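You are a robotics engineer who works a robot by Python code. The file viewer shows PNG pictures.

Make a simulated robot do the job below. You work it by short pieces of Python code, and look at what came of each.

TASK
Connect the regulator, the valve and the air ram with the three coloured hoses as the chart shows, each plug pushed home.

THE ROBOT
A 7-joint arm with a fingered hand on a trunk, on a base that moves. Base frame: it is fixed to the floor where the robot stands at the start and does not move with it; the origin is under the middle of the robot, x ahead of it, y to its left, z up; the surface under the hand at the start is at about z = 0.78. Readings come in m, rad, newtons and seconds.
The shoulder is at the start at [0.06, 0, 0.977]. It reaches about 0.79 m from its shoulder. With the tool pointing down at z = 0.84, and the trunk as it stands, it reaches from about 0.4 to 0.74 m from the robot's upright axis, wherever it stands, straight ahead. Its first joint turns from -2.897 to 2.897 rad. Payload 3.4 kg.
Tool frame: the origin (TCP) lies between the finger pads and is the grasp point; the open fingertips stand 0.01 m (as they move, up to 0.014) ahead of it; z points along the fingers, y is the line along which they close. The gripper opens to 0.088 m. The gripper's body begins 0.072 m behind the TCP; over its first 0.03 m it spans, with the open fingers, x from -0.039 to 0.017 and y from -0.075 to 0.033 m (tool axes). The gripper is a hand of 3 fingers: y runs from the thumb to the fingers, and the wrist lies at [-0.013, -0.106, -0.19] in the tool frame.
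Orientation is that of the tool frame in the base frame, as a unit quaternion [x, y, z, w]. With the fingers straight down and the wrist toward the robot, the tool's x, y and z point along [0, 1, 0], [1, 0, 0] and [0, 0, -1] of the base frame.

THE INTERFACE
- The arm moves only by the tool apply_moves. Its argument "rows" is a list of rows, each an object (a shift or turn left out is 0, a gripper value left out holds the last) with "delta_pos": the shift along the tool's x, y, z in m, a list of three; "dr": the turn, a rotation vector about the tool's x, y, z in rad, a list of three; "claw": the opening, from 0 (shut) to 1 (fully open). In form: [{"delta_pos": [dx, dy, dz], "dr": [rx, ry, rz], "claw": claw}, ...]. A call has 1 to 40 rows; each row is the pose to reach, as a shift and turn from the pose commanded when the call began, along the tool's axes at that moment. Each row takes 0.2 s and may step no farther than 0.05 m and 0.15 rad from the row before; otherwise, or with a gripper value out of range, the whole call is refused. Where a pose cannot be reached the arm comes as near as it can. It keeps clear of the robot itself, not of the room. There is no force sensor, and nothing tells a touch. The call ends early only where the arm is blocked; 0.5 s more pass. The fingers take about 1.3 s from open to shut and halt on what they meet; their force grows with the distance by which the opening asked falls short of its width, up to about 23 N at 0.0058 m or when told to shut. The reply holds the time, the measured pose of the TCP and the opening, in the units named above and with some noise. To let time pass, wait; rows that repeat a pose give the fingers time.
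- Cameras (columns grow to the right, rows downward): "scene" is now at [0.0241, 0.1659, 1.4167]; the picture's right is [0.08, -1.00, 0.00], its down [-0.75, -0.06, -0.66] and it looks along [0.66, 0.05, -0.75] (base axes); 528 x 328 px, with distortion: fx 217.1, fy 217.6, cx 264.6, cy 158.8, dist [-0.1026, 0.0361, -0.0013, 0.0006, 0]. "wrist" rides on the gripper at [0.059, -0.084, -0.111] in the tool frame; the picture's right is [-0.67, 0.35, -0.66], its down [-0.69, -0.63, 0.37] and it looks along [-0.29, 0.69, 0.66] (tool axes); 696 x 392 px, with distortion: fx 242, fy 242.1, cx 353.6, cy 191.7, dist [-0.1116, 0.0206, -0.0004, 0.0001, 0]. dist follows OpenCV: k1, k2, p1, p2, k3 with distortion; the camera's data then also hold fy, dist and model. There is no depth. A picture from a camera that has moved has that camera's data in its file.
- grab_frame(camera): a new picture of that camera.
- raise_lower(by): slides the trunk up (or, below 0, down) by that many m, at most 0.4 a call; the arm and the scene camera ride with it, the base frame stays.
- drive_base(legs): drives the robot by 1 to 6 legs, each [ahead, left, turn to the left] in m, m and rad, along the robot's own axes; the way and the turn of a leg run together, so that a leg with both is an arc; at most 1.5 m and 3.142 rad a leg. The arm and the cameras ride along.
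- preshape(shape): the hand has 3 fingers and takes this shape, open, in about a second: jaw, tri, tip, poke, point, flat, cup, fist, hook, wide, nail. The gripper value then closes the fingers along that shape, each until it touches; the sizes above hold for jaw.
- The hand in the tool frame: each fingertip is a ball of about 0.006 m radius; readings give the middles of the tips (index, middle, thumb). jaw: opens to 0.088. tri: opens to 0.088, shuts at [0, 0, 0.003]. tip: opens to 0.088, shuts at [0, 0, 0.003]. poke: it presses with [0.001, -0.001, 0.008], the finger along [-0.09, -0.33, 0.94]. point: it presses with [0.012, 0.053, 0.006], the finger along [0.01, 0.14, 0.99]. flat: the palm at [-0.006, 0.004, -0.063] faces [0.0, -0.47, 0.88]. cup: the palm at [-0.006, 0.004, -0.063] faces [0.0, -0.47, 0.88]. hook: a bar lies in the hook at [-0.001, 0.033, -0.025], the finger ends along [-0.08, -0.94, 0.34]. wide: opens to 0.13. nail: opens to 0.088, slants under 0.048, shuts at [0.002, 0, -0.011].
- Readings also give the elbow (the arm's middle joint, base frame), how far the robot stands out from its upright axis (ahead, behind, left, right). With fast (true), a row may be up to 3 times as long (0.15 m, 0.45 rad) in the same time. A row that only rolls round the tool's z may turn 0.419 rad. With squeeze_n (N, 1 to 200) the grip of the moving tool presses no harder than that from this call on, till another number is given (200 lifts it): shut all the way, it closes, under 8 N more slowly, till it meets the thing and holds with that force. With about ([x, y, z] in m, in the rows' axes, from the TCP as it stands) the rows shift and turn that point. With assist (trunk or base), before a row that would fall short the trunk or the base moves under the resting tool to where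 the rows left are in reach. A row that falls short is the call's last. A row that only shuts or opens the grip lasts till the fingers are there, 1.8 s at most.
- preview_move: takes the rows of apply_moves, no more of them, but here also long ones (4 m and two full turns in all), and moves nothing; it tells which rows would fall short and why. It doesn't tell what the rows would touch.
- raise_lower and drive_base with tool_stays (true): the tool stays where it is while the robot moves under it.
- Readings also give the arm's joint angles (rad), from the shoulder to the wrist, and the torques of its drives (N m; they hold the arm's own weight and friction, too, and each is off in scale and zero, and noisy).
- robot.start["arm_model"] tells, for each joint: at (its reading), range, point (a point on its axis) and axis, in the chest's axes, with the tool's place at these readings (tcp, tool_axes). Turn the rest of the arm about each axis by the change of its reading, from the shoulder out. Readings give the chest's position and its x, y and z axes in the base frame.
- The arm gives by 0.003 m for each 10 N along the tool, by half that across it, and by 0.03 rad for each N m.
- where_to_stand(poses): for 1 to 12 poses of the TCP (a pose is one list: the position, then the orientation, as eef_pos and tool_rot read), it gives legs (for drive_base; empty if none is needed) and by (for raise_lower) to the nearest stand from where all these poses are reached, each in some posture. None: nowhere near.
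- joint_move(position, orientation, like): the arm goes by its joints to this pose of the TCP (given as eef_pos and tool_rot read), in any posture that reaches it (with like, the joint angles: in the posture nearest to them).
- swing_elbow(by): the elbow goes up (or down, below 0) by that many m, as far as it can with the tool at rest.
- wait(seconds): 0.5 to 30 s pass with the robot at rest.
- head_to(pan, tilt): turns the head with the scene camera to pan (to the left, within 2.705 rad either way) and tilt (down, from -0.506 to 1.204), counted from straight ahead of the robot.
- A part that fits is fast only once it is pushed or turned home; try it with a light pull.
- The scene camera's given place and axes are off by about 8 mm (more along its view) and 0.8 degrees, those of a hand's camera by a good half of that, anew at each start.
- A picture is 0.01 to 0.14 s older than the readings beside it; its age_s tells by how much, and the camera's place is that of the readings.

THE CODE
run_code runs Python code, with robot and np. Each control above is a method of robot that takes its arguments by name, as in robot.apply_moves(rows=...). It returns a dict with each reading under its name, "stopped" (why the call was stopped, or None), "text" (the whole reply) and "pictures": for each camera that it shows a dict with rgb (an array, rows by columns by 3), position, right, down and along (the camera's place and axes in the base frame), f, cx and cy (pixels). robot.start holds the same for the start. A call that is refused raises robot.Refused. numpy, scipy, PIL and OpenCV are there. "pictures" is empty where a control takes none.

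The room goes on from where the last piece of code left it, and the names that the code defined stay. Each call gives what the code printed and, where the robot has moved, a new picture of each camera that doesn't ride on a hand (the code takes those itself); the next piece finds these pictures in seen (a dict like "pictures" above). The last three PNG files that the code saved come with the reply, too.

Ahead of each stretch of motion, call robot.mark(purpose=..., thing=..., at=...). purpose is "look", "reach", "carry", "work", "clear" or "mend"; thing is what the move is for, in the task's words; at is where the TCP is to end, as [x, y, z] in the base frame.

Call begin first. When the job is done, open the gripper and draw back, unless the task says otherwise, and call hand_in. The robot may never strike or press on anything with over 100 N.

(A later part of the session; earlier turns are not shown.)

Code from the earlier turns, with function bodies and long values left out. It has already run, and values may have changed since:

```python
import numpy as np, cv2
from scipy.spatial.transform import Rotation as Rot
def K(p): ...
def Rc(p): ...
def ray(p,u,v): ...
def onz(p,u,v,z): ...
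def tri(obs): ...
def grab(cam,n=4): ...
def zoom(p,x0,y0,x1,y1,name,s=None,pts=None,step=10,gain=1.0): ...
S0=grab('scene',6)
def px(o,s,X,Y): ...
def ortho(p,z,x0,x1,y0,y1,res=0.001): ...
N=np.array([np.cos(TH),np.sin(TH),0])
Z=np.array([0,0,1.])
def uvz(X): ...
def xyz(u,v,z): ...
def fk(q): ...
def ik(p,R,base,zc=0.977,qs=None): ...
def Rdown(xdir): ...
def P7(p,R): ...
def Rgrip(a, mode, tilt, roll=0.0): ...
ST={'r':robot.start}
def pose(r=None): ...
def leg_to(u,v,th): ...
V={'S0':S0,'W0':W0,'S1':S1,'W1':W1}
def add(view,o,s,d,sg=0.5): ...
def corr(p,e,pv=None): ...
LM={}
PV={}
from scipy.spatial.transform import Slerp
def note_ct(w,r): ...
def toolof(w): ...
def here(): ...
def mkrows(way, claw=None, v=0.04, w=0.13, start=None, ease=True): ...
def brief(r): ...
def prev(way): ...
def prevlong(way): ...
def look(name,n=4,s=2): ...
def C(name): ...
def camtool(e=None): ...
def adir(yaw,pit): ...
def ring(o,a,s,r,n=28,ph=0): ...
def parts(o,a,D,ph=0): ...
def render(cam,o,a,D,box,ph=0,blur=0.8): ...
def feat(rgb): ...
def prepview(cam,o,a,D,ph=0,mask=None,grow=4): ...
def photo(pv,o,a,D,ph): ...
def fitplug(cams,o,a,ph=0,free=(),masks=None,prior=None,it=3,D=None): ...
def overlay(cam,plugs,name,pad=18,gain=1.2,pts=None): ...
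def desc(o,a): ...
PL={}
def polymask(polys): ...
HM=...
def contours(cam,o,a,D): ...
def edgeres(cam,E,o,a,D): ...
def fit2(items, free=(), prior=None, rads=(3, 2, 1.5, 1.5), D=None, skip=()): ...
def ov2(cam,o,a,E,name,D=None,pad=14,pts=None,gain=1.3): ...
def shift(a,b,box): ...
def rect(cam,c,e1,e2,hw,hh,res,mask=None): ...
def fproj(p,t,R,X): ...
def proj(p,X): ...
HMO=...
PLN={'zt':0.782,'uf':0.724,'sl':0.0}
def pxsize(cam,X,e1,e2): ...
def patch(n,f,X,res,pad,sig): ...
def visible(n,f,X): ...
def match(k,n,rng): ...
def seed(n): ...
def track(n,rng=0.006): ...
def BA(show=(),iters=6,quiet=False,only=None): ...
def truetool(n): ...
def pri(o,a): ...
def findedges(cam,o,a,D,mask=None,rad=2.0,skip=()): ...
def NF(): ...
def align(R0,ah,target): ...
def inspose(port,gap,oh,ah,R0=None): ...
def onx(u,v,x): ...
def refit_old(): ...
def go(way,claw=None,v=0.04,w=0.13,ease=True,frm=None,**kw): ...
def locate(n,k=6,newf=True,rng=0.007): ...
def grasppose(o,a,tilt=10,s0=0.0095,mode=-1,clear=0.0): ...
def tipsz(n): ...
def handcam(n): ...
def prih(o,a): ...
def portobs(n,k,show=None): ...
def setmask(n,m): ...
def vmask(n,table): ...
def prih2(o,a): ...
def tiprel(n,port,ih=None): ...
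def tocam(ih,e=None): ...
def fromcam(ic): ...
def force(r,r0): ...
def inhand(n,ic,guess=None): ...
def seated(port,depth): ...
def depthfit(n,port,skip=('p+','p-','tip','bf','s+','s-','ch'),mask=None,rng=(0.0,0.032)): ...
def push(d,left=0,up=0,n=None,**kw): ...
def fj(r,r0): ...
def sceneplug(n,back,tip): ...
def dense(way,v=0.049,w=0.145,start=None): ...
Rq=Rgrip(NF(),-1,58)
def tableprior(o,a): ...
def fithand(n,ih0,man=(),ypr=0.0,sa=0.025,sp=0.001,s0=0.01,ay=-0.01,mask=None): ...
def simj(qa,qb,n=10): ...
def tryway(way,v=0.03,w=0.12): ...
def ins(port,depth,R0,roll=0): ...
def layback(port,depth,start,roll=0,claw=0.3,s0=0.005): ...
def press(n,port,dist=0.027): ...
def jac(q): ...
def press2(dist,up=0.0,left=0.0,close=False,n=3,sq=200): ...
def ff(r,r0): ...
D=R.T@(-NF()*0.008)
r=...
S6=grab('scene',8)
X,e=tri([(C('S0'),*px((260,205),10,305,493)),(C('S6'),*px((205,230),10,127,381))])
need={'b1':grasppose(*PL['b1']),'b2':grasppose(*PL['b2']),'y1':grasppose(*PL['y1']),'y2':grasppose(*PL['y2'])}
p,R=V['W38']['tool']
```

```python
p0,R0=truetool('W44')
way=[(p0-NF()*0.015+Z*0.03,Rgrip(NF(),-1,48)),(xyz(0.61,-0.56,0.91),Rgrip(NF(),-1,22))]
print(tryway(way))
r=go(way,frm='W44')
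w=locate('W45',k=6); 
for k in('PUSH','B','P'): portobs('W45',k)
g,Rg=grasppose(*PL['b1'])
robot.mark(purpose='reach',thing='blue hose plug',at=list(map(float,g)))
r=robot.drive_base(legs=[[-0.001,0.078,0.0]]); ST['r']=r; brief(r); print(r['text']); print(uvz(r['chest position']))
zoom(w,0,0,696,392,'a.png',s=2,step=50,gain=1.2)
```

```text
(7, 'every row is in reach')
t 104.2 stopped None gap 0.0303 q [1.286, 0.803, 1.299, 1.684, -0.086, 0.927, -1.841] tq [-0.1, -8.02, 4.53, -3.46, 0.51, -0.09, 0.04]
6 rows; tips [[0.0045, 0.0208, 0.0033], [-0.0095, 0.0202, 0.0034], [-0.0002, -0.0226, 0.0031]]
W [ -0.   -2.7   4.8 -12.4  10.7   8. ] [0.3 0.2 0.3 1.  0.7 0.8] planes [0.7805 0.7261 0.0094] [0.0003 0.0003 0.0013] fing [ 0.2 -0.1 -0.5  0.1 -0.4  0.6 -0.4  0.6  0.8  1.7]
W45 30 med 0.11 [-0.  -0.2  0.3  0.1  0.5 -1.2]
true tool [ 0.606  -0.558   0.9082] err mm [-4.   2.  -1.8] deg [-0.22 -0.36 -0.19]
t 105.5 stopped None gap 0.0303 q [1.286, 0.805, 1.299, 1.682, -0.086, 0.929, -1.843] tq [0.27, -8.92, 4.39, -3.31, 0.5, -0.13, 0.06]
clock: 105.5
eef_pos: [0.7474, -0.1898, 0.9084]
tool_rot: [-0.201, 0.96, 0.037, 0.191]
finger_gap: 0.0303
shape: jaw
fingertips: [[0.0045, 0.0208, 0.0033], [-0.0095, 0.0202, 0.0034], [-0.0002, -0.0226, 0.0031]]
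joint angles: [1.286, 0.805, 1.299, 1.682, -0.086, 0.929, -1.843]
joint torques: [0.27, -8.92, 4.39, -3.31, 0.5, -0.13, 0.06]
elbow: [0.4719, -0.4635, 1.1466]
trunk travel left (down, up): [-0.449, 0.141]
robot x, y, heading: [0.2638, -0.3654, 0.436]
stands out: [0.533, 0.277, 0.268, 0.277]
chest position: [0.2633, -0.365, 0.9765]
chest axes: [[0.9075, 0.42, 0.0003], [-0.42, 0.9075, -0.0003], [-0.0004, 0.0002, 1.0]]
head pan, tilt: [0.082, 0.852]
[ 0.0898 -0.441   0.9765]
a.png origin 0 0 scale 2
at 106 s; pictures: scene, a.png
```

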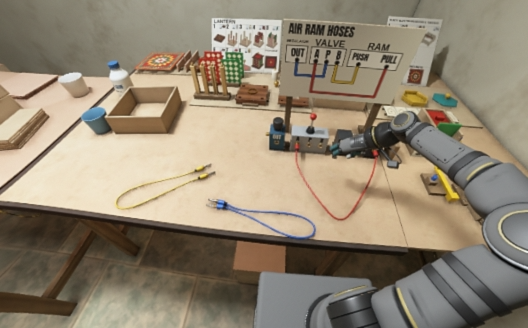

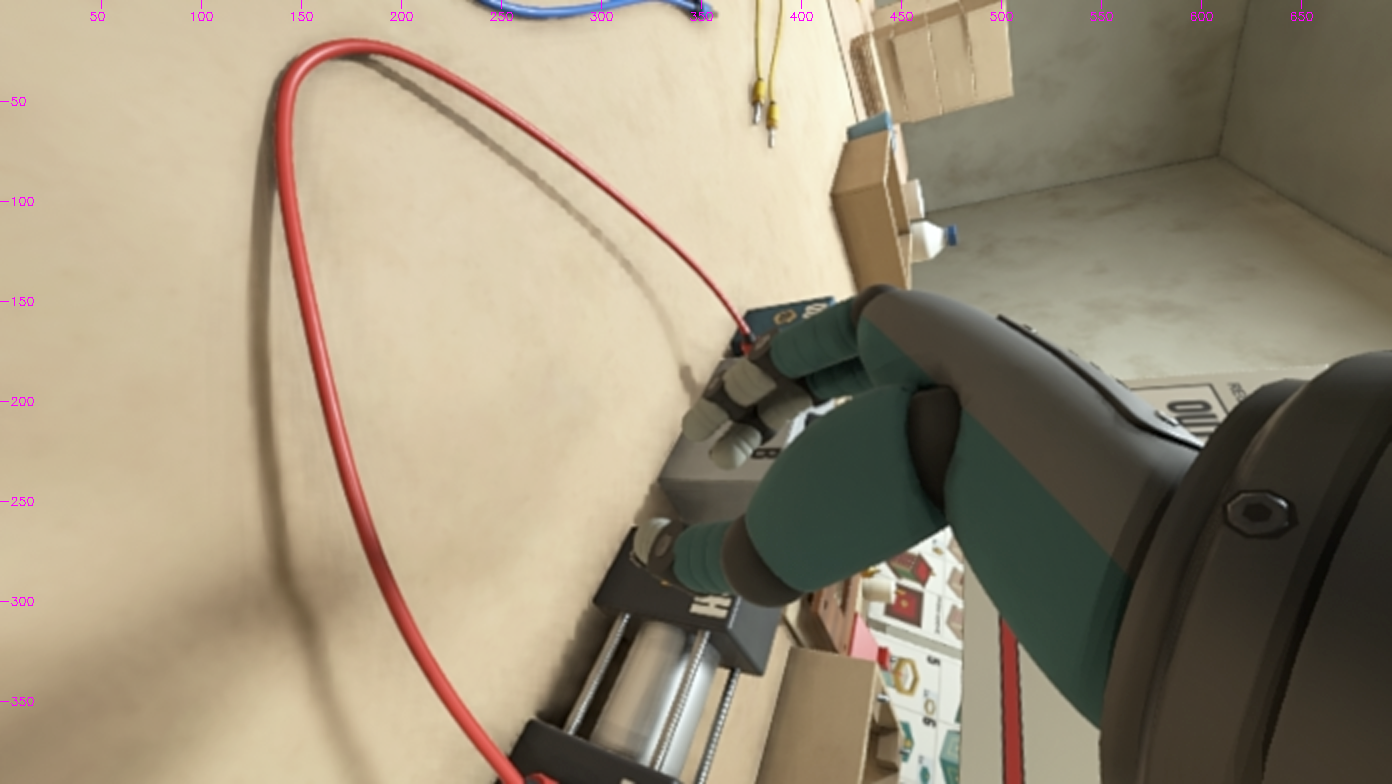

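```python
ch=np.array(r['chest position']); Rch=np.array(r['chest axes']).T; COL='b'
p0,R0=here(); o_,a_=PL['b1']; g,Rg=grasppose(o_,a_); Rm=Slerp([0,1],Rot.from_matrix([R0,Rg]))
way=[(xyz(0.54,-0.30,0.90),Rm(0.5).as_matrix()),(g+Z*0.065+a_*0.02,Rg)]
Ri=Rgrip(NF(),-1,12)
t=tryway(way+[(g,Rg)],v=0.04,w=0.13); print(t)
prevlong(way+[(g,Rg),(g+Z*0.05,Rg),(xyz(0.64,-0.392,0.832),Ri),(xyz(0.70,-0.392,0.832),Ri),(xyz(0.69,-0.392,0.832),Rq)])
if t[1].startswith('every'):
    r=go(way)
    V['W46']=None; del V['W46']
    w=look('W46',6); w['loose']=2
    c=track('W46',0.008); print(c)
    zoom(w,0,0,696,392,'a.png',s=2,step=50)
```

```text
(17, 'every row is in reach')
every row is in reach
fingertips at the last pose, as now bent (base frame): [[0.78, -0.053, 0.827], [0.788, -0.05, 0.839], [0.8, -0.092, 0.831]]
t 109.2 stopped None gap 0.0303 q [-0.162, 1.19, 1.141, 0.979, -0.361, 1.59, -2.063] tq [-0.07, -12.83, 4.2, -2.57, 0.53, 0.2, 0.04]
12 rows; tips [[0.0045, 0.0208, 0.0033], [-0.0095, 0.0202, 0.0034], [-0.0002, -0.0226, 0.0031]]
0
a.png origin 0 0 scale 2
at 109 s; pictures: scene, a.png
```

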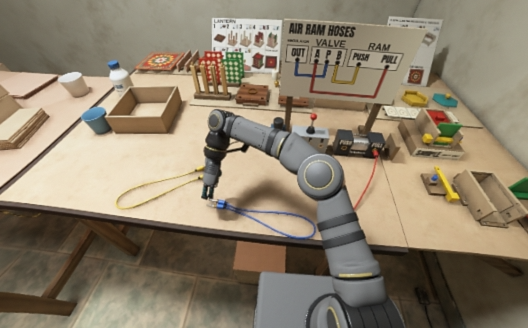

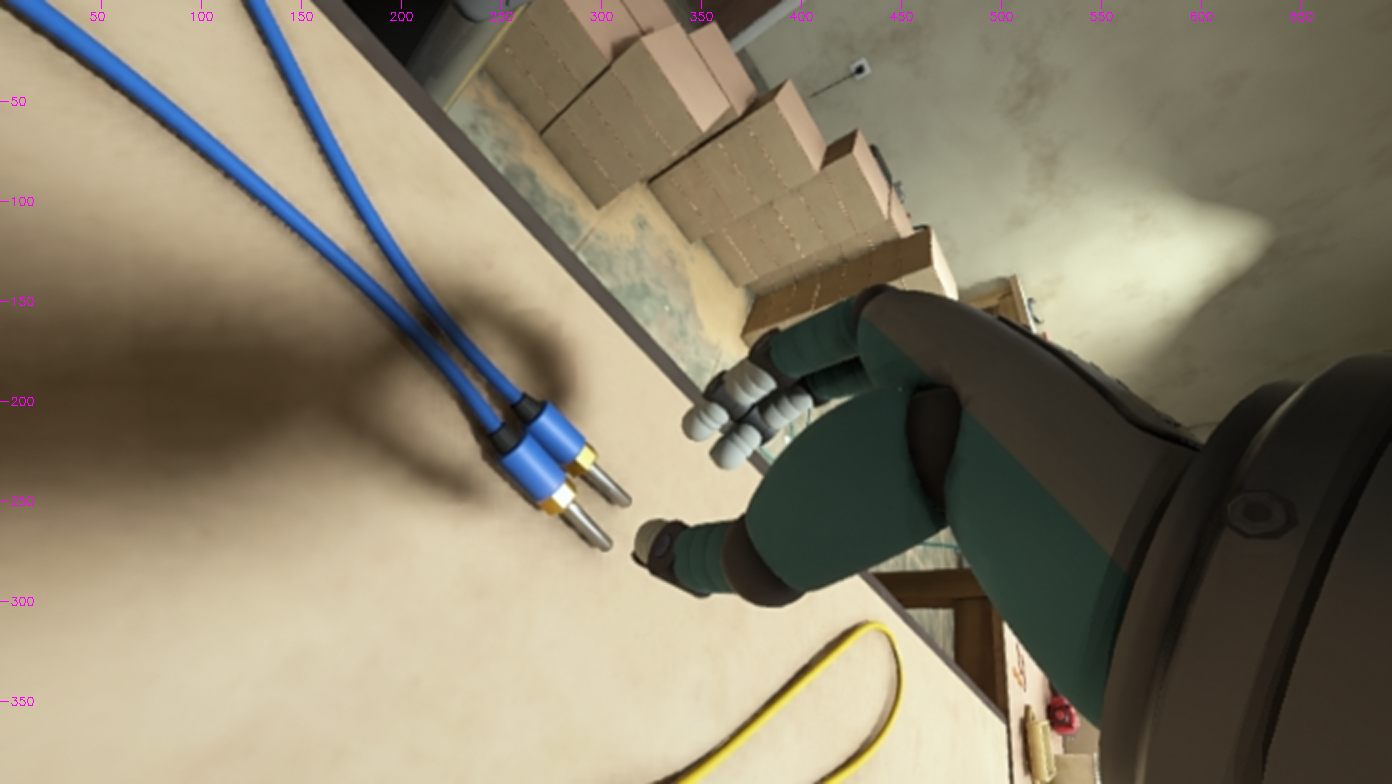

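```python
w['loose']=1; PV['W46']=np.zeros(6); seed('W46'); print([track(n,0.006) for n in('W0','W46','W7','W12','W45')]); BA(only=['W46'])
c=C('W46')
def initplug(c,back,tip):
    b=onz(c,*back,PLN['zt']+0.009); t=onz(c,*tip,PLN['zt']+0.0075); a=(t-b)/np.linalg.norm(t-b); print('len',np.linalg.norm(t-b)); return b+a*0.0083,a
its=[(*initplug(c,(248.5,214),(303,272)),[(c,HM)]),(*initplug(c,(258.5,198.5),(312.5,250)),[(c,HM)])]
O,A,D,Es,s,cov=fit2(its,prior=tableprior,rads=(4,3,2,1.5))
for k,o_,a_ in zip(('b1','b2'),O,A): PL[k]=(o_,a_); print(k,desc(o_,a_))
ov2(c,O[0],A[0],Es[0][0],'a.png',pad=25);ov2(c,O[1],A[1],Es[1][0],'b.png',pad=25)
for s_ in (0,0.022,0.03,0.044,0.058): print(s_,uvz(O[0]+A[0]*s_),uvz(O[1]+A[1]*s_))
```

```text
[50, 0, 17, 20, 29]
W [ -0.   -2.7   4.8 -12.3  10.6   8.1] [0.3 0.2 0.3 1.  0.7 0.8] planes [0.7805 0.7261 0.0096] [0.0003 0.0003 0.0013] fing [ 0.2 -0.1 -0.5  0.1 -0.4  0.6 -0.4  0.6  0.8  1.7]
W46 6 med 0.03 [ 0.1 -0.2 -0.5 -2.2 -1.3  0.7]
len 0.06386682615192354
len 0.06359117209321306
b1 o [ 0.4647 -0.114   0.7897] yaw 80.8 pitch -3.7
b2 o [ 0.4502 -0.1136  0.791 ] yaw 87.2 pitch -5.5
a.png origin 220 187 scale 7
b.png origin 231 172 scale 8
0 [ 0.4647 -0.114   0.7897] [ 0.4502 -0.1136  0.791 ]
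0.022 [ 0.4682 -0.0923  0.7883] [ 0.4513 -0.0917  0.7889]
0.03 [ 0.4695 -0.0844  0.7878] [ 0.4517 -0.0838  0.7881]
0.044 [ 0.4717 -0.0706  0.7869] [ 0.4523 -0.0699  0.7867]
0.058 [ 0.474  -0.0568  0.786 ] [ 0.453  -0.056   0.7854]
at 109 s; pictures: a.png, b.png
```

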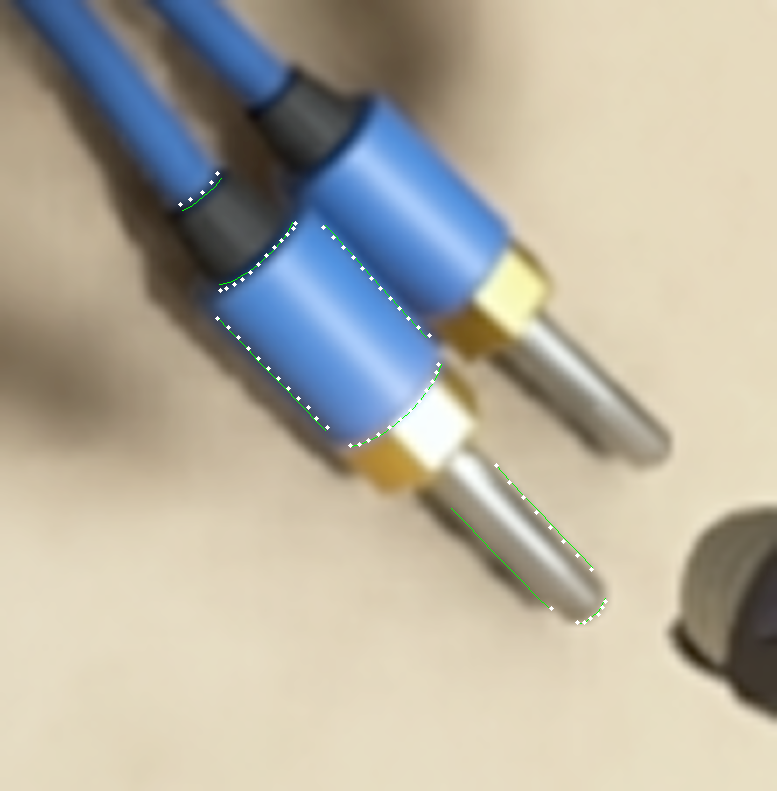

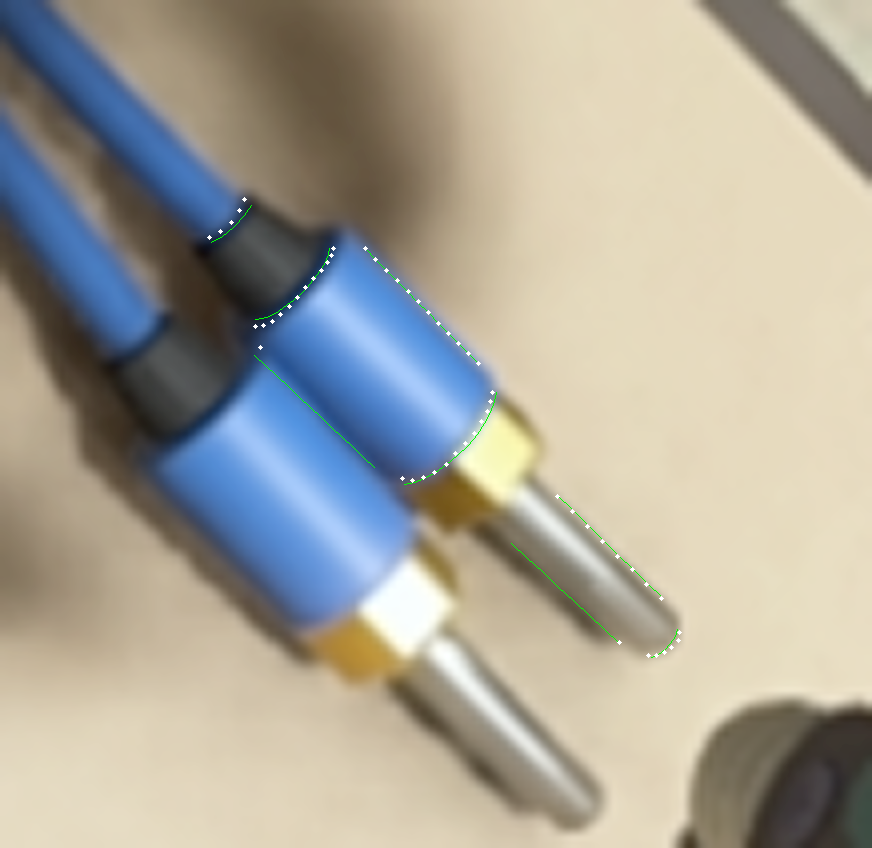

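```python
o1,a1=PL['b1']; o2,a2=PL['b2']; am=(a1+a2)*[1,1,0]; am/=np.linalg.norm(am); Rs=Rgrip(am,-1,8)
idx=np.array([0.0047,0.0493,0.0024])
def hand_for(u,v,h): return (xyz(u,v,PLN['zt']+h)-Rs@idx,Rs)
mid=uvz((o1+a1*0.042+o2+a2*0.042)/2); print(mid)
g,Rg=grasppose(o1,a1,s0=0.009)
p0,R0=truetool('W46')
way1=[hand_for(mid[0]+0.0005,mid[1],0.04),hand_for(mid[0]+0.0005,mid[1],0.0085)]
robot.mark(purpose='reach',thing='blue hose plug, nudging its twin aside',at=list(map(float,g)))
r=go(way1,claw=1.0,v=0.012,frm='W46')
w=look('W47',4); setmask('W47',HMO); PV['W47']=PV['W46'].copy(); print(track('W47',0.005)); BA(only=['W47']); print('tips',tipsz('W47'),[uvz(truetool('W47')[0]+truetool('W47')[1]@np.array(f)) for f in r['fingertips']])
zoom(w,250,130,420,300,'a.png',s=6)
```

```text
[ 0.4618 -0.0722  0.787 ]
t 110.8 stopped None gap 0.0809 q [-0.548, 1.443, 1.065, 0.161, -0.468, 1.944, -2.258] tq [0.16, -14.97, 1.38, -2.23, 0.5, 0.3, 0.04]
9 rows; tips [[0.0054, 0.0487, 0.0015], [-0.0094, 0.0508, 0.0036], [0.0, -0.051, 0.0016]]
3
W [ -0.   -2.8   4.7 -12.4  10.7   8.1] [0.3 0.2 0.3 1.  0.7 0.7] planes [0.7805 0.7261 0.0096] [0.0003 0.0003 0.0013] fing [ 0.2 -0.  -0.5  0.1 -0.4  0.7 -0.4  0.6  0.8  1.7]
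W47 3 med 0.20 [ 0.4 -0.2  0.1  0.8 -0.2 -0.8]
tips [50.9, 51.1, 52.0] [array([ 0.4597, -0.0753,  0.8314]), array([ 0.4593, -0.0602,  0.8316]), array([ 0.5594, -0.0811,  0.8325])]
a.png origin 250 130 scale 6
at 112 s; pictures: scene, a.png
```

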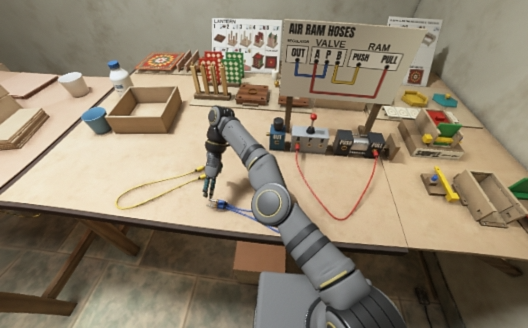

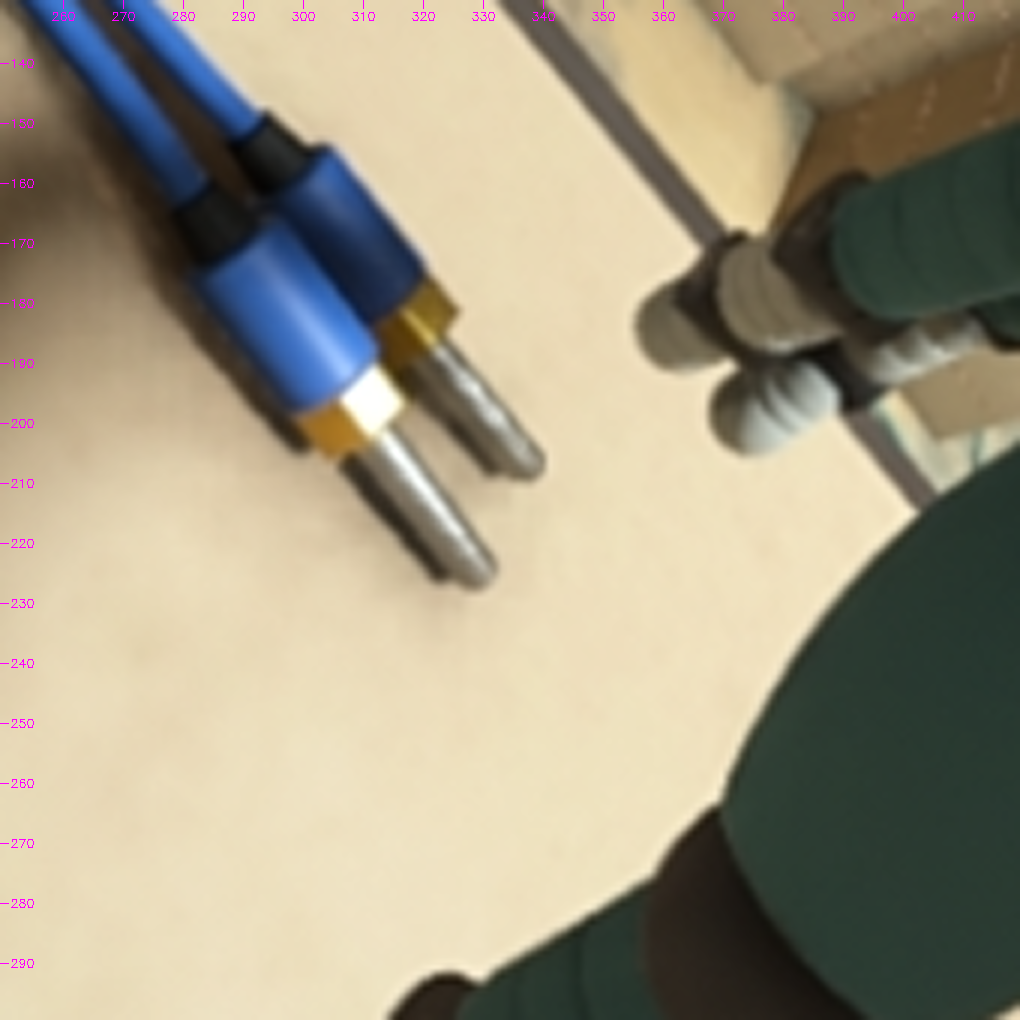

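```python
print(r['text'][:300])
O,A,D,Es,s,cov=fit2([(*PL[k],[(C('W46'),HM),(C('W47'),HMO)]) for k in('b1','b2')],prior=tableprior,rads=(3,2,1.5))
for k,o_,a_ in zip(('b1','b2'),O,A): PL[k]=(o_,a_); print(k,desc(o_,a_))
o1,a1=PL['b1']; o2,a2=PL['b2']; mid=uvz((o1+a1*0.042+o2+a2*0.042)/2); print(mid)
Rs=min([Rgrip(am,-1,20,rl) for rl in(4,-4)],key=lambda R:(R@[-0.013,-0.106,-0.19])@N); idx=np.array(r['fingertips'][0])
p0,R0=truetool('W47')
way1=[hand_for(mid[0]+0.0005,mid[1],0.03),hand_for(mid[0]+0.0005,mid[1],0.008)]
t=tryway(way1,v=0.012,w=0.08); print(t)
def go(way,claw=None,v=0.04,w=0.13,ease=True,frm=None,start=None,**kw):
    st=start or (truetool(frm) if frm else None)
    rows=mkrows(way,claw,v,w,start=st,ease=ease)
    t=robot.preview_move(rows=rows)['text']
    if not t.startswith('every'): raise RuntimeError(t)
    r=robot.apply_moves(rows=rows,**kw); ST['r']=r; brief(r); print(len(rows),'rows; tips',r['fingertips'])
    if r['stopped'] or not r['text'].startswith('clock'): print(r['text'][:400])
    ST['tgt']=way[-1]; return r
r=go(way1,v=0.012,w=0.08,frm='W47')
w=look('W48',4); setmask('W48',HMO); PV['W48']=PV['W47'].copy(); print(track('W48',0.005)); BA(only=['W48']); print('tips',tipsz('W48'),[uvz(truetool('W48')[0]+truetool('W48')[1]@np.array(f)) for f in r['fingertips']])
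zoom(w,290,110,430,250,'a.png',s=7)
```

```text
clock: 110.8
eef_pos: [0.4927, 0.1416, 0.8349]
tool_rot: [0.807, -0.586, -0.06, -0.047]
finger_gap: 0.0809
shape: jaw
fingertips: [[0.0054, 0.0487, 0.0015], [-0.0094, 0.0508, 0.0036], [0.0, -0.051, 0.0016]]
joint angles: [-0.548, 1.443, 1.065, 0.161, -0.468, 1.944, -2.258]
joint torques: [0.16, -14.
b1 o [ 0.4643 -0.1139  0.7892] yaw 80.5 pitch -3.2
b2 o [ 0.4491 -0.1131  0.789 ] yaw 86.6 pitch -4.4
[ 0.4614 -0.0719  0.7863]
(5, 'every row is in reach')
t 115.6 stopped None gap 0.0809 q [-0.154, 1.319, 1.115, 0.915, -0.422, 1.442, -2.299] tq [0.16, -13.46, 4.18, -2.27, 0.49, 0.08, 0.05]
5 rows; tips [[0.0054, 0.0487, 0.0015], [-0.0094, 0.0508, 0.0036], [0.0, -0.051, 0.0016]]
0
W [ -0.   -2.8   4.7 -12.4  10.7   8.1] [0.3 0.2 0.3 1.  0.7 0.7] planes [0.7805 0.7261 0.0096] [0.0003 0.0003 0.0013] fing [ 0.2 -0.  -0.5  0.1 -0.4  0.7 -0.4  0.6  0.8  1.7]
tips [8.7, 11.6, 17.3] [array([ 0.4623, -0.0695,  0.7892]), array([ 0.4617, -0.0547,  0.7921]), array([ 0.5616, -0.0755,  0.7978])]
a.png origin 290 110 scale 7
at 117 s; pictures: scene, a.png
```

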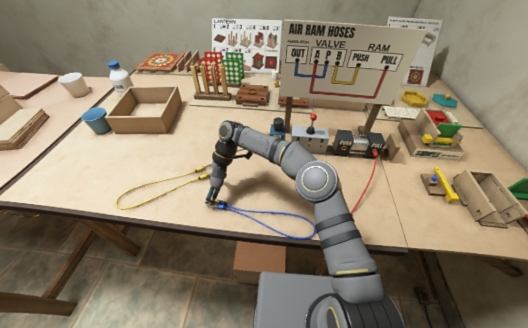

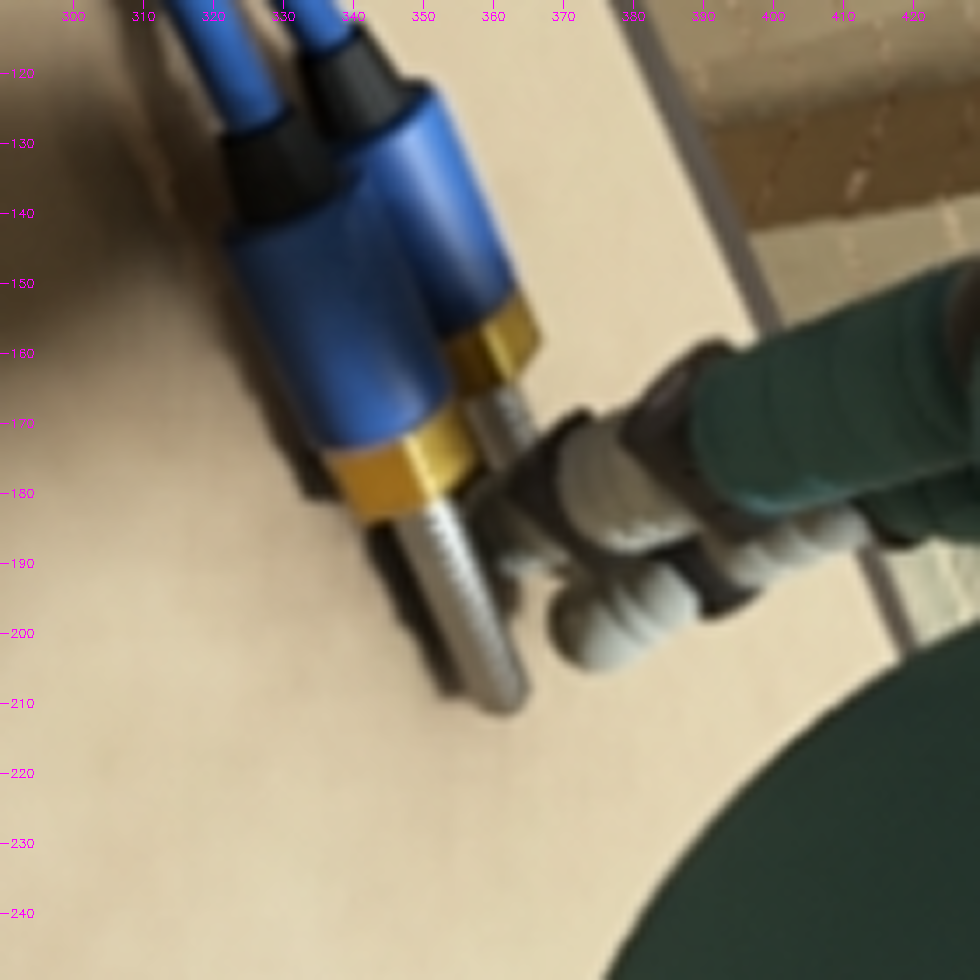

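```python
way2=[hand_for(0.449,-0.074,0.008),hand_for(0.439,-0.088,0.008),hand_for(0.430,-0.106,0.008)]
r=go(way2,v=0.008,frm='W48')
g,Rg=grasppose(*PL['b1'],s0=0.009)
r=go([(g+Z*0.022,Rg)],claw=0.34,v=0.01,w=0.06,start=way2[-1])
w=look('W49',6); PV['W49']=PV['W46'].copy(); print(track('W49',0.005)); BA(only=['W49'])
O,A,D,Es,s,cov=fit2([(*PL['b1'],[(C('W49'),HM)])],prior=tableprior,rads=(4,3,2,1.5),skip=('p+',))
print(desc(O[0],A[0]),np.sqrt(np.diag(cov))); ov2(C('W49'),O[0],A[0],Es[0][0],'b.png',pad=25)
zoom(w,200,80,450,330,'a.png',s=4)
```

```text
t 120.8 stopped None gap 0.0809 q [0.072, 1.206, 1.147, 1.309, -0.401, 1.292, -2.274] tq [0.66, -12.61, 5.08, -1.89, 0.54, 0.18, 0.09]
8 rows; tips [[0.0054, 0.0487, 0.0015], [-0.0094, 0.0508, 0.0036], [0.0, -0.051, 0.0016]]
t 122.5 stopped None gap 0.0302 q [-0.044, 1.185, 1.101, 1.185, -0.356, 1.442, -2.094] tq [0.88, -13.15, 4.74, -2.05, 0.56, 0.07, 0.09]
4 rows; tips [[0.005, 0.0192, 0.003], [-0.0098, 0.0211, 0.003], [-0.0001, -0.02, 0.0026]]
5
W [ -0.   -2.8   4.7 -12.4  10.7   8.1] [0.3 0.2 0.3 1.  0.7 0.7] planes [0.7805 0.7261 0.0096] [0.0003 0.0003 0.0013] fing [ 0.2 -0.  -0.5  0.1 -0.4  0.7 -0.3  0.7  0.8  1.7]
W49 5 med 0.06 [ 0.1 -0.2 -0.1 -1.  -0.8  0.1]
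o [ 0.4609 -0.1115  0.7907] yaw 67.5 pitch -4.5 [ 1.9916 19.8499  2.342   3.1857  4.6162]
b.png origin 283 198 scale 6
a.png origin 200 80 scale 4
at 123 s; pictures: scene, b.png, a.png
```

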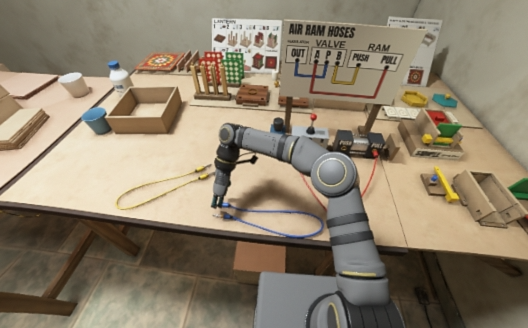

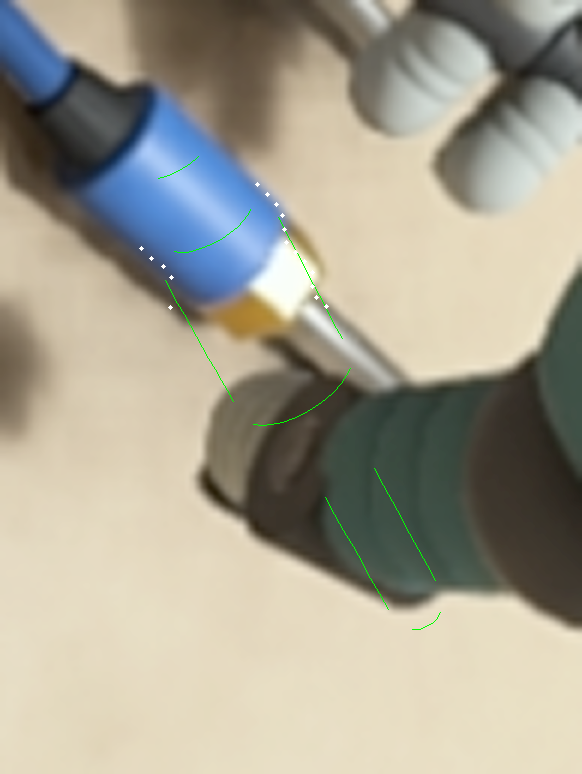

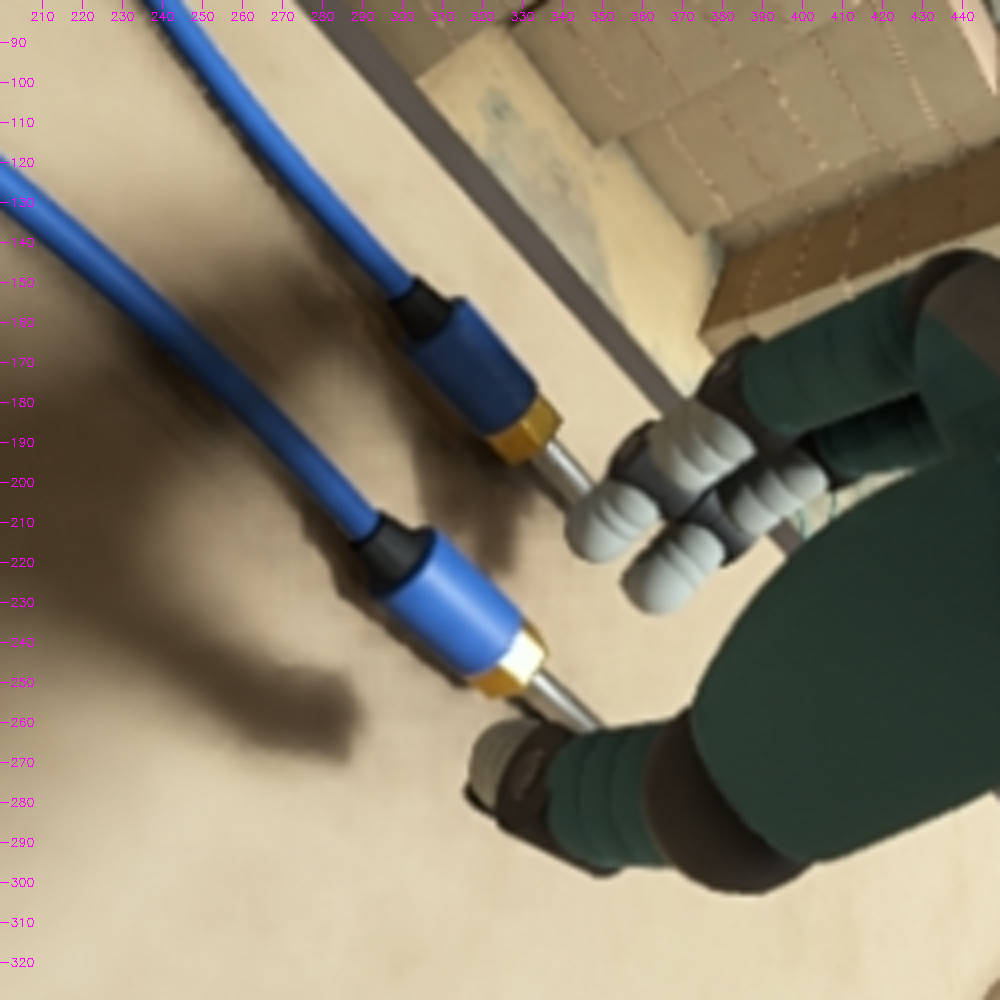

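```python
c=C('W49'); b=onz(c,290.5,211,PLN['zt']+0.009); n_=onz(c,331,247.5,PLN['zt']+0.008); a_=(n_-b)/np.linalg.norm(n_-b)
O,A,D,Es,s,cov=fit2([(b+a_*0.0083,a_,[(c,HM)])],prior=tableprior,rads=(4,3,2,1.5),skip=())
print(desc(O[0],A[0]),np.sqrt(np.diag(cov))); ov2(c,O[0],A[0],Es[0][0],'b.png',pad=25); PL['b1']=(O[0],A[0])
b=onz(c,300.5,151,PLN['zt']+0.009); n_=onz(c,334,189.5,PLN['zt']+0.008); a_=(n_-b)/np.linalg.norm(n_-b)
O,A,D,Es,s,cov=fit2([(b+a_*0.0083,a_,[(c,HM)])],prior=tableprior,rads=(4,3,2,1.5),skip=())
print(desc(O[0],A[0])); PL['b2']=(O[0],A[0])
```

```text
o [ 0.4597 -0.1275  0.7908] yaw 89.1 pitch -6.4 [0.9866 0.4306 1.2131 0.4697 0.9639]
b.png origin 265 184 scale 7
o [ 0.4206 -0.1432  0.7923] yaw 91.1 pitch -6.9
at 123 s; pictures: b.png
```

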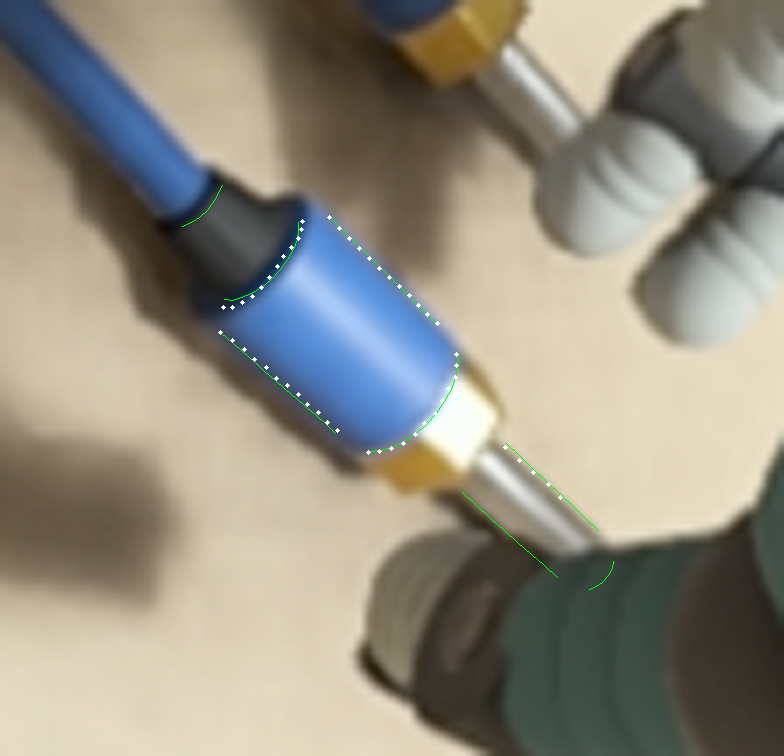

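```python
_contours=contours; RIM={'on':False}
def contours(cam,o,a,D):
    out=_contours(cam,o,a,D)
    if RIM['on']:
        c=np.array(cam['position'])-o; n=c-a*(c@a); n/=np.linalg.norm(n); b=np.cross(a,n); t=np.radians(np.linspace(-70,70,12))
        out['cb']=o+a*0.0003+0.0068*(np.outer(np.cos(t),n)+np.outer(np.sin(t),b))
    return out
RIM['on']=True
for k in('b2','b1'):
    O,A,D,Es,s,cov=fit2([(PL[k][0]-PL[k][1]*0.001,PL[k][1],[(c,HM)])],prior=tableprior,rads=(4,3,2,1.5))
    print(k,desc(O[0],A[0]),np.sqrt((s.fun**2).mean())); PL[k]=(O[0],A[0])
ov2(c,O[0],A[0],Es[0][0],'b.png',pad=25)
g,Rg=grasppose(*PL['b1'],s0=0.009,clear=0.001); print(uvz(g))
rb=ST['r']
r=go([(g+Z*0.012,Rg),(g,Rg)],v=0.008,w=0.06,frm='W49'); ff(r,rb)
w=look('W50',6); PV['W50']=PV['W49'].copy(); print(track('W50',0.005)); BA(only=['W50']); print('tip heights',tipsz('W50'))
O,A,D,Es,s,cov=fit2([(*PL['b1'],[(C('W49'),HM),(C('W50'),HM)])],prior=tableprior,rads=(3,2,1.5))
print(desc(O[0],A[0]),np.sqrt(np.diag(cov))); ov2(C('W50'),O[0],A[0],Es[0][1],'a.png',pad=25)
p,R=truetool('W50'); IHpre=(R.T@(O[0]-p),R.T@A[0]); print(IHpre)
```

```text
b2 o [ 0.4184 -0.1423  0.7896] yaw 86.3 pitch -1.0 0.9557626972714329
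b1 o [ 0.4583 -0.1269  0.7883] yaw 85.8 pitch 0.1 0.7857714281373933
b.png origin 263 183 scale 7
[ 0.4589 -0.1185  0.7911]
t 124.7 stopped None gap 0.0299 q [-0.024, 1.208, 1.087, 1.236, -0.386, 1.44, -2.173] tq [0.41, -12.01, 4.27, -1.78, 0.37, 0.28, 0.06]
5 rows; tips [[0.0051, 0.0204, 0.0031], [-0.0086, 0.0219, 0.0039], [0.0004, -0.0215, 0.0032]]
F (in,left,up) [-0.7 -0.3 -1.8]
2
W [ -0.   -2.8   4.8 -12.4  10.6   8.2] [0.3 0.2 0.3 1.  0.7 0.7] planes [0.7805 0.7261 0.0097] [0.0003 0.0003 0.0013] fing [ 0.2 -0.  -0.5  0.1 -0.3  0.7 -0.3  0.7  0.8  1.7]
W50 2 med 0.02 [-0.2 -0.3 -0.3 -1.6 -0.3  1.4]
tip heights [6.6, 8.2, 7.4]
o [ 0.4589 -0.1274  0.789 ] yaw 86.6 pitch -0.9 [0.3561 0.1715 0.3795 0.3784 0.4667]
a.png origin 299 198 scale 7
(array([ 0.0078, -0.0016,  0.0007]), array([-0.9824,  0.017 ,  0.1859]))
at 125 s; pictures: scene, b.png, a.png
```

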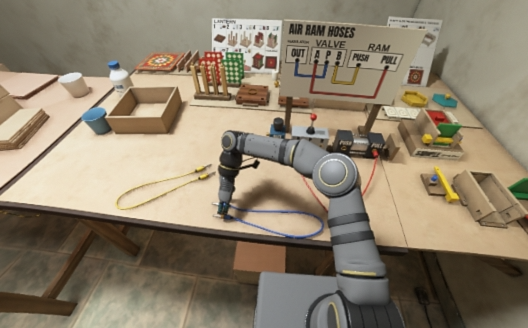

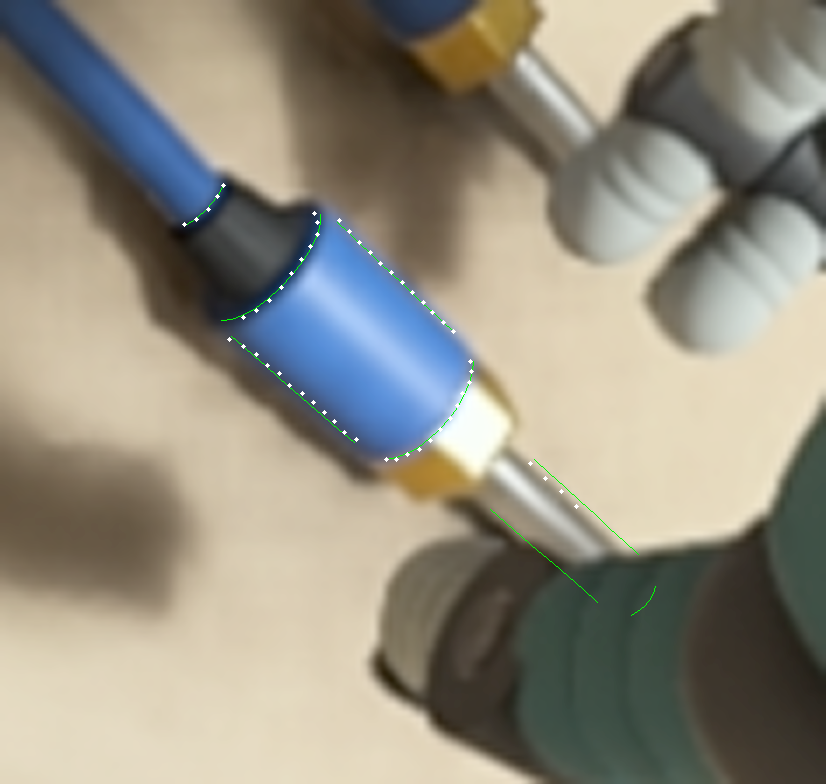

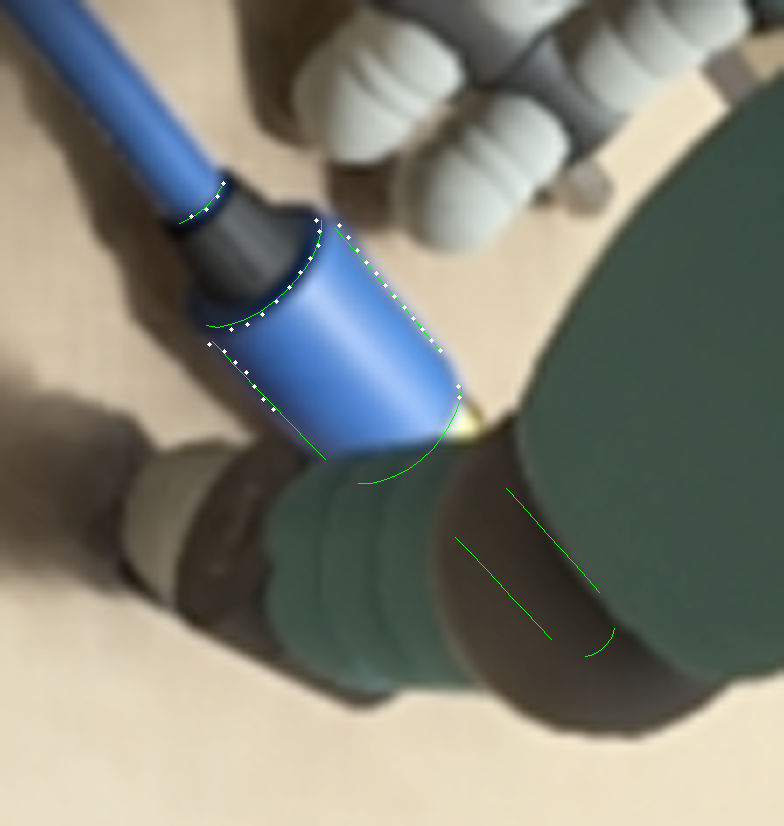

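```python
PL['b1']=(O[0],A[0]); d=IHpre[1]*0.0022+np.array([0,-0.0008,0]); IHpre=(IHpre[0]-d,IHpre[1])
r=robot.apply_moves(rows=[{'delta_pos':list(map(float,d))},{'delta_pos':list(map(float,d)),'claw':0.0}],squeeze_n=12); ST['r']=r; brief(r); print(r['fingertips']); ff(r,rb)
w=look('W51',6); PV['W51']=PV['W50'].copy(); print(tipsz('W51'))
IH=fithand('W51',IHpre,ypr=-0.0005)
```

```text
t 126.5 stopped None gap 0.0076 q [-0.037, 1.213, 1.086, 1.216, -0.387, 1.449, -2.173] tq [0.51, -11.72, 3.74, -2.06, 0.11, -0.08, 0.06]
[[0.0057, 0.0113, 0.0046], [-0.0103, 0.0111, 0.0039], [0.0005, -0.0104, 0.0031]]
F (in,left,up) [ 0.6  0.5 -3.6]
[4.5, 7.9, 6.8]
[ 0.0108 -0.0001 -0.0003] [-0.9821 -0.0003  0.1884] tip [-0.0464 -0.0001  0.0106] [0.48 0.65 0.87 0.7  1.18]
a.png origin 308 203 scale 8
at 127 s; pictures: scene, a.png
```

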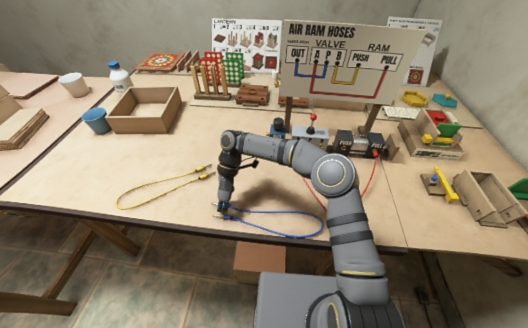

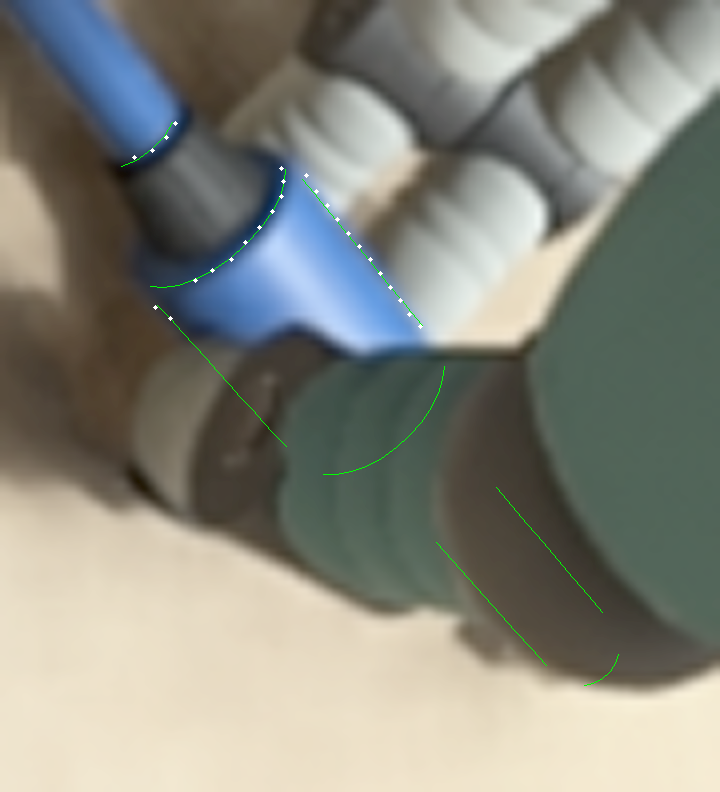

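```python
IC=tocam(IH); pi_,Ri=inspose('P',0.033,*IH,R0=Rgrip(N,-1,11)); print(uvz(pi_))
p0,R0=truetool('W51'); Rm=Slerp([0,1],Rot.from_matrix([R0,Ri]))
way=[(p0+Z*0.035,R0),(xyz(0.55,-0.17,0.865),Rm(0.4).as_matrix()),(xyz(0.63,-0.27,0.885),Rm(0.85).as_matrix()),(xyz(0.64,-0.385,0.87),Ri),(pi_,Ri)]
robot.mark(purpose='carry',thing='blue hose plug to valve port P',at=list(map(float,pi_)))
pre=[{'delta_pos':list(map(float,R0.T@(Z*h)))} for h in(0.002,0.005)]
rows=mkrows(way,v=0.03,w=0.12,start=(p0,R0)); rows=pre+rows; print(len(rows),[np.linalg.norm(x['delta_pos']).round(3) for x in rows[:5]])
t=robot.preview_move(rows=rows)['text']; print(t)
if t.startswith('every'):
    r=robot.apply_moves(rows=rows); ST['r']=r; brief(r); print(r['fingertips']); ST['tgt']=way[-1]
    w=locate('W52',k=8); portobs('W52','P'); portobs('W52','B'); BA(only=['W52'],show=['P'])
    zoom(w,0,0,696,392,'c.png',s=2,step=50)
    zoom(w,305,200,425,345,'a.png',s=7,gain=1.6)
    zoom(w,362,274,392,299,'b.png',s=30,step=5,gain=1.5)
```

```text
[ 0.6457 -0.3918  0.8322]
23 [np.float64(0.002), np.float64(0.005), np.float64(0.012), np.float64(0.033), np.float64(0.045)]
every row is in reach
fingertips at the last pose, as now bent (base frame): [[0.743, -0.079, 0.826], [0.755, -0.074, 0.83], [0.755, -0.098, 0.828]]
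t 131.9 stopped None gap 0.0086 q [0.754, 0.958, 0.984, 1.431, -0.106, 0.909, -1.648] tq [0.41, -11.7, 4.45, -2.96, 0.47, -0.13, 0.09]
[[0.0042, 0.0105, 0.0031], [-0.0097, 0.0105, 0.0039], [-0.0002, -0.0117, 0.0033]]
W [ -0.   -2.8   4.7 -12.6  10.7   8.4] [0.2 0.2 0.3 1.  0.7 0.7] planes [0.7805 0.7262 0.0091] [0.0003 0.0003 0.0012] fing [ 0.2 -0.  -0.5  0.1 -0.4  0.7 -0.4  0.6  0.8  1.7]
W52 34 med 0.08 [-0.2  0.5 -0.2  0.5  1.  -0.6]
true tool [ 0.6468 -0.3889  0.8298] err mm [ 1.1  2.9 -2.4] deg [ 0.5   0.06 -0.13]
W52 P offset right/down mm [-0.03  0.07]
W [ -0.   -2.8   4.7 -12.6  10.7   8.4] [0.2 0.2 0.3 1.  0.7 0.7] planes [0.7805 0.7262 0.0093] [0.0003 0.0003 0.0012] fing [ 0.2 -0.  -0.5  0.1 -0.4  0.7 -0.4  0.7  0.8  1.7]
W52 35 med 0.09 [-0.2  0.5 -0.2  0.5  0.9 -0.6]
P [ 0.7263 -0.3927  0.8305]
c.png origin 0 0 scale 2
a.png origin 305 200 scale 7
b.png origin 362 274 scale 30
at 132 s; pictures: scene, c.png, a.png, b.png
```

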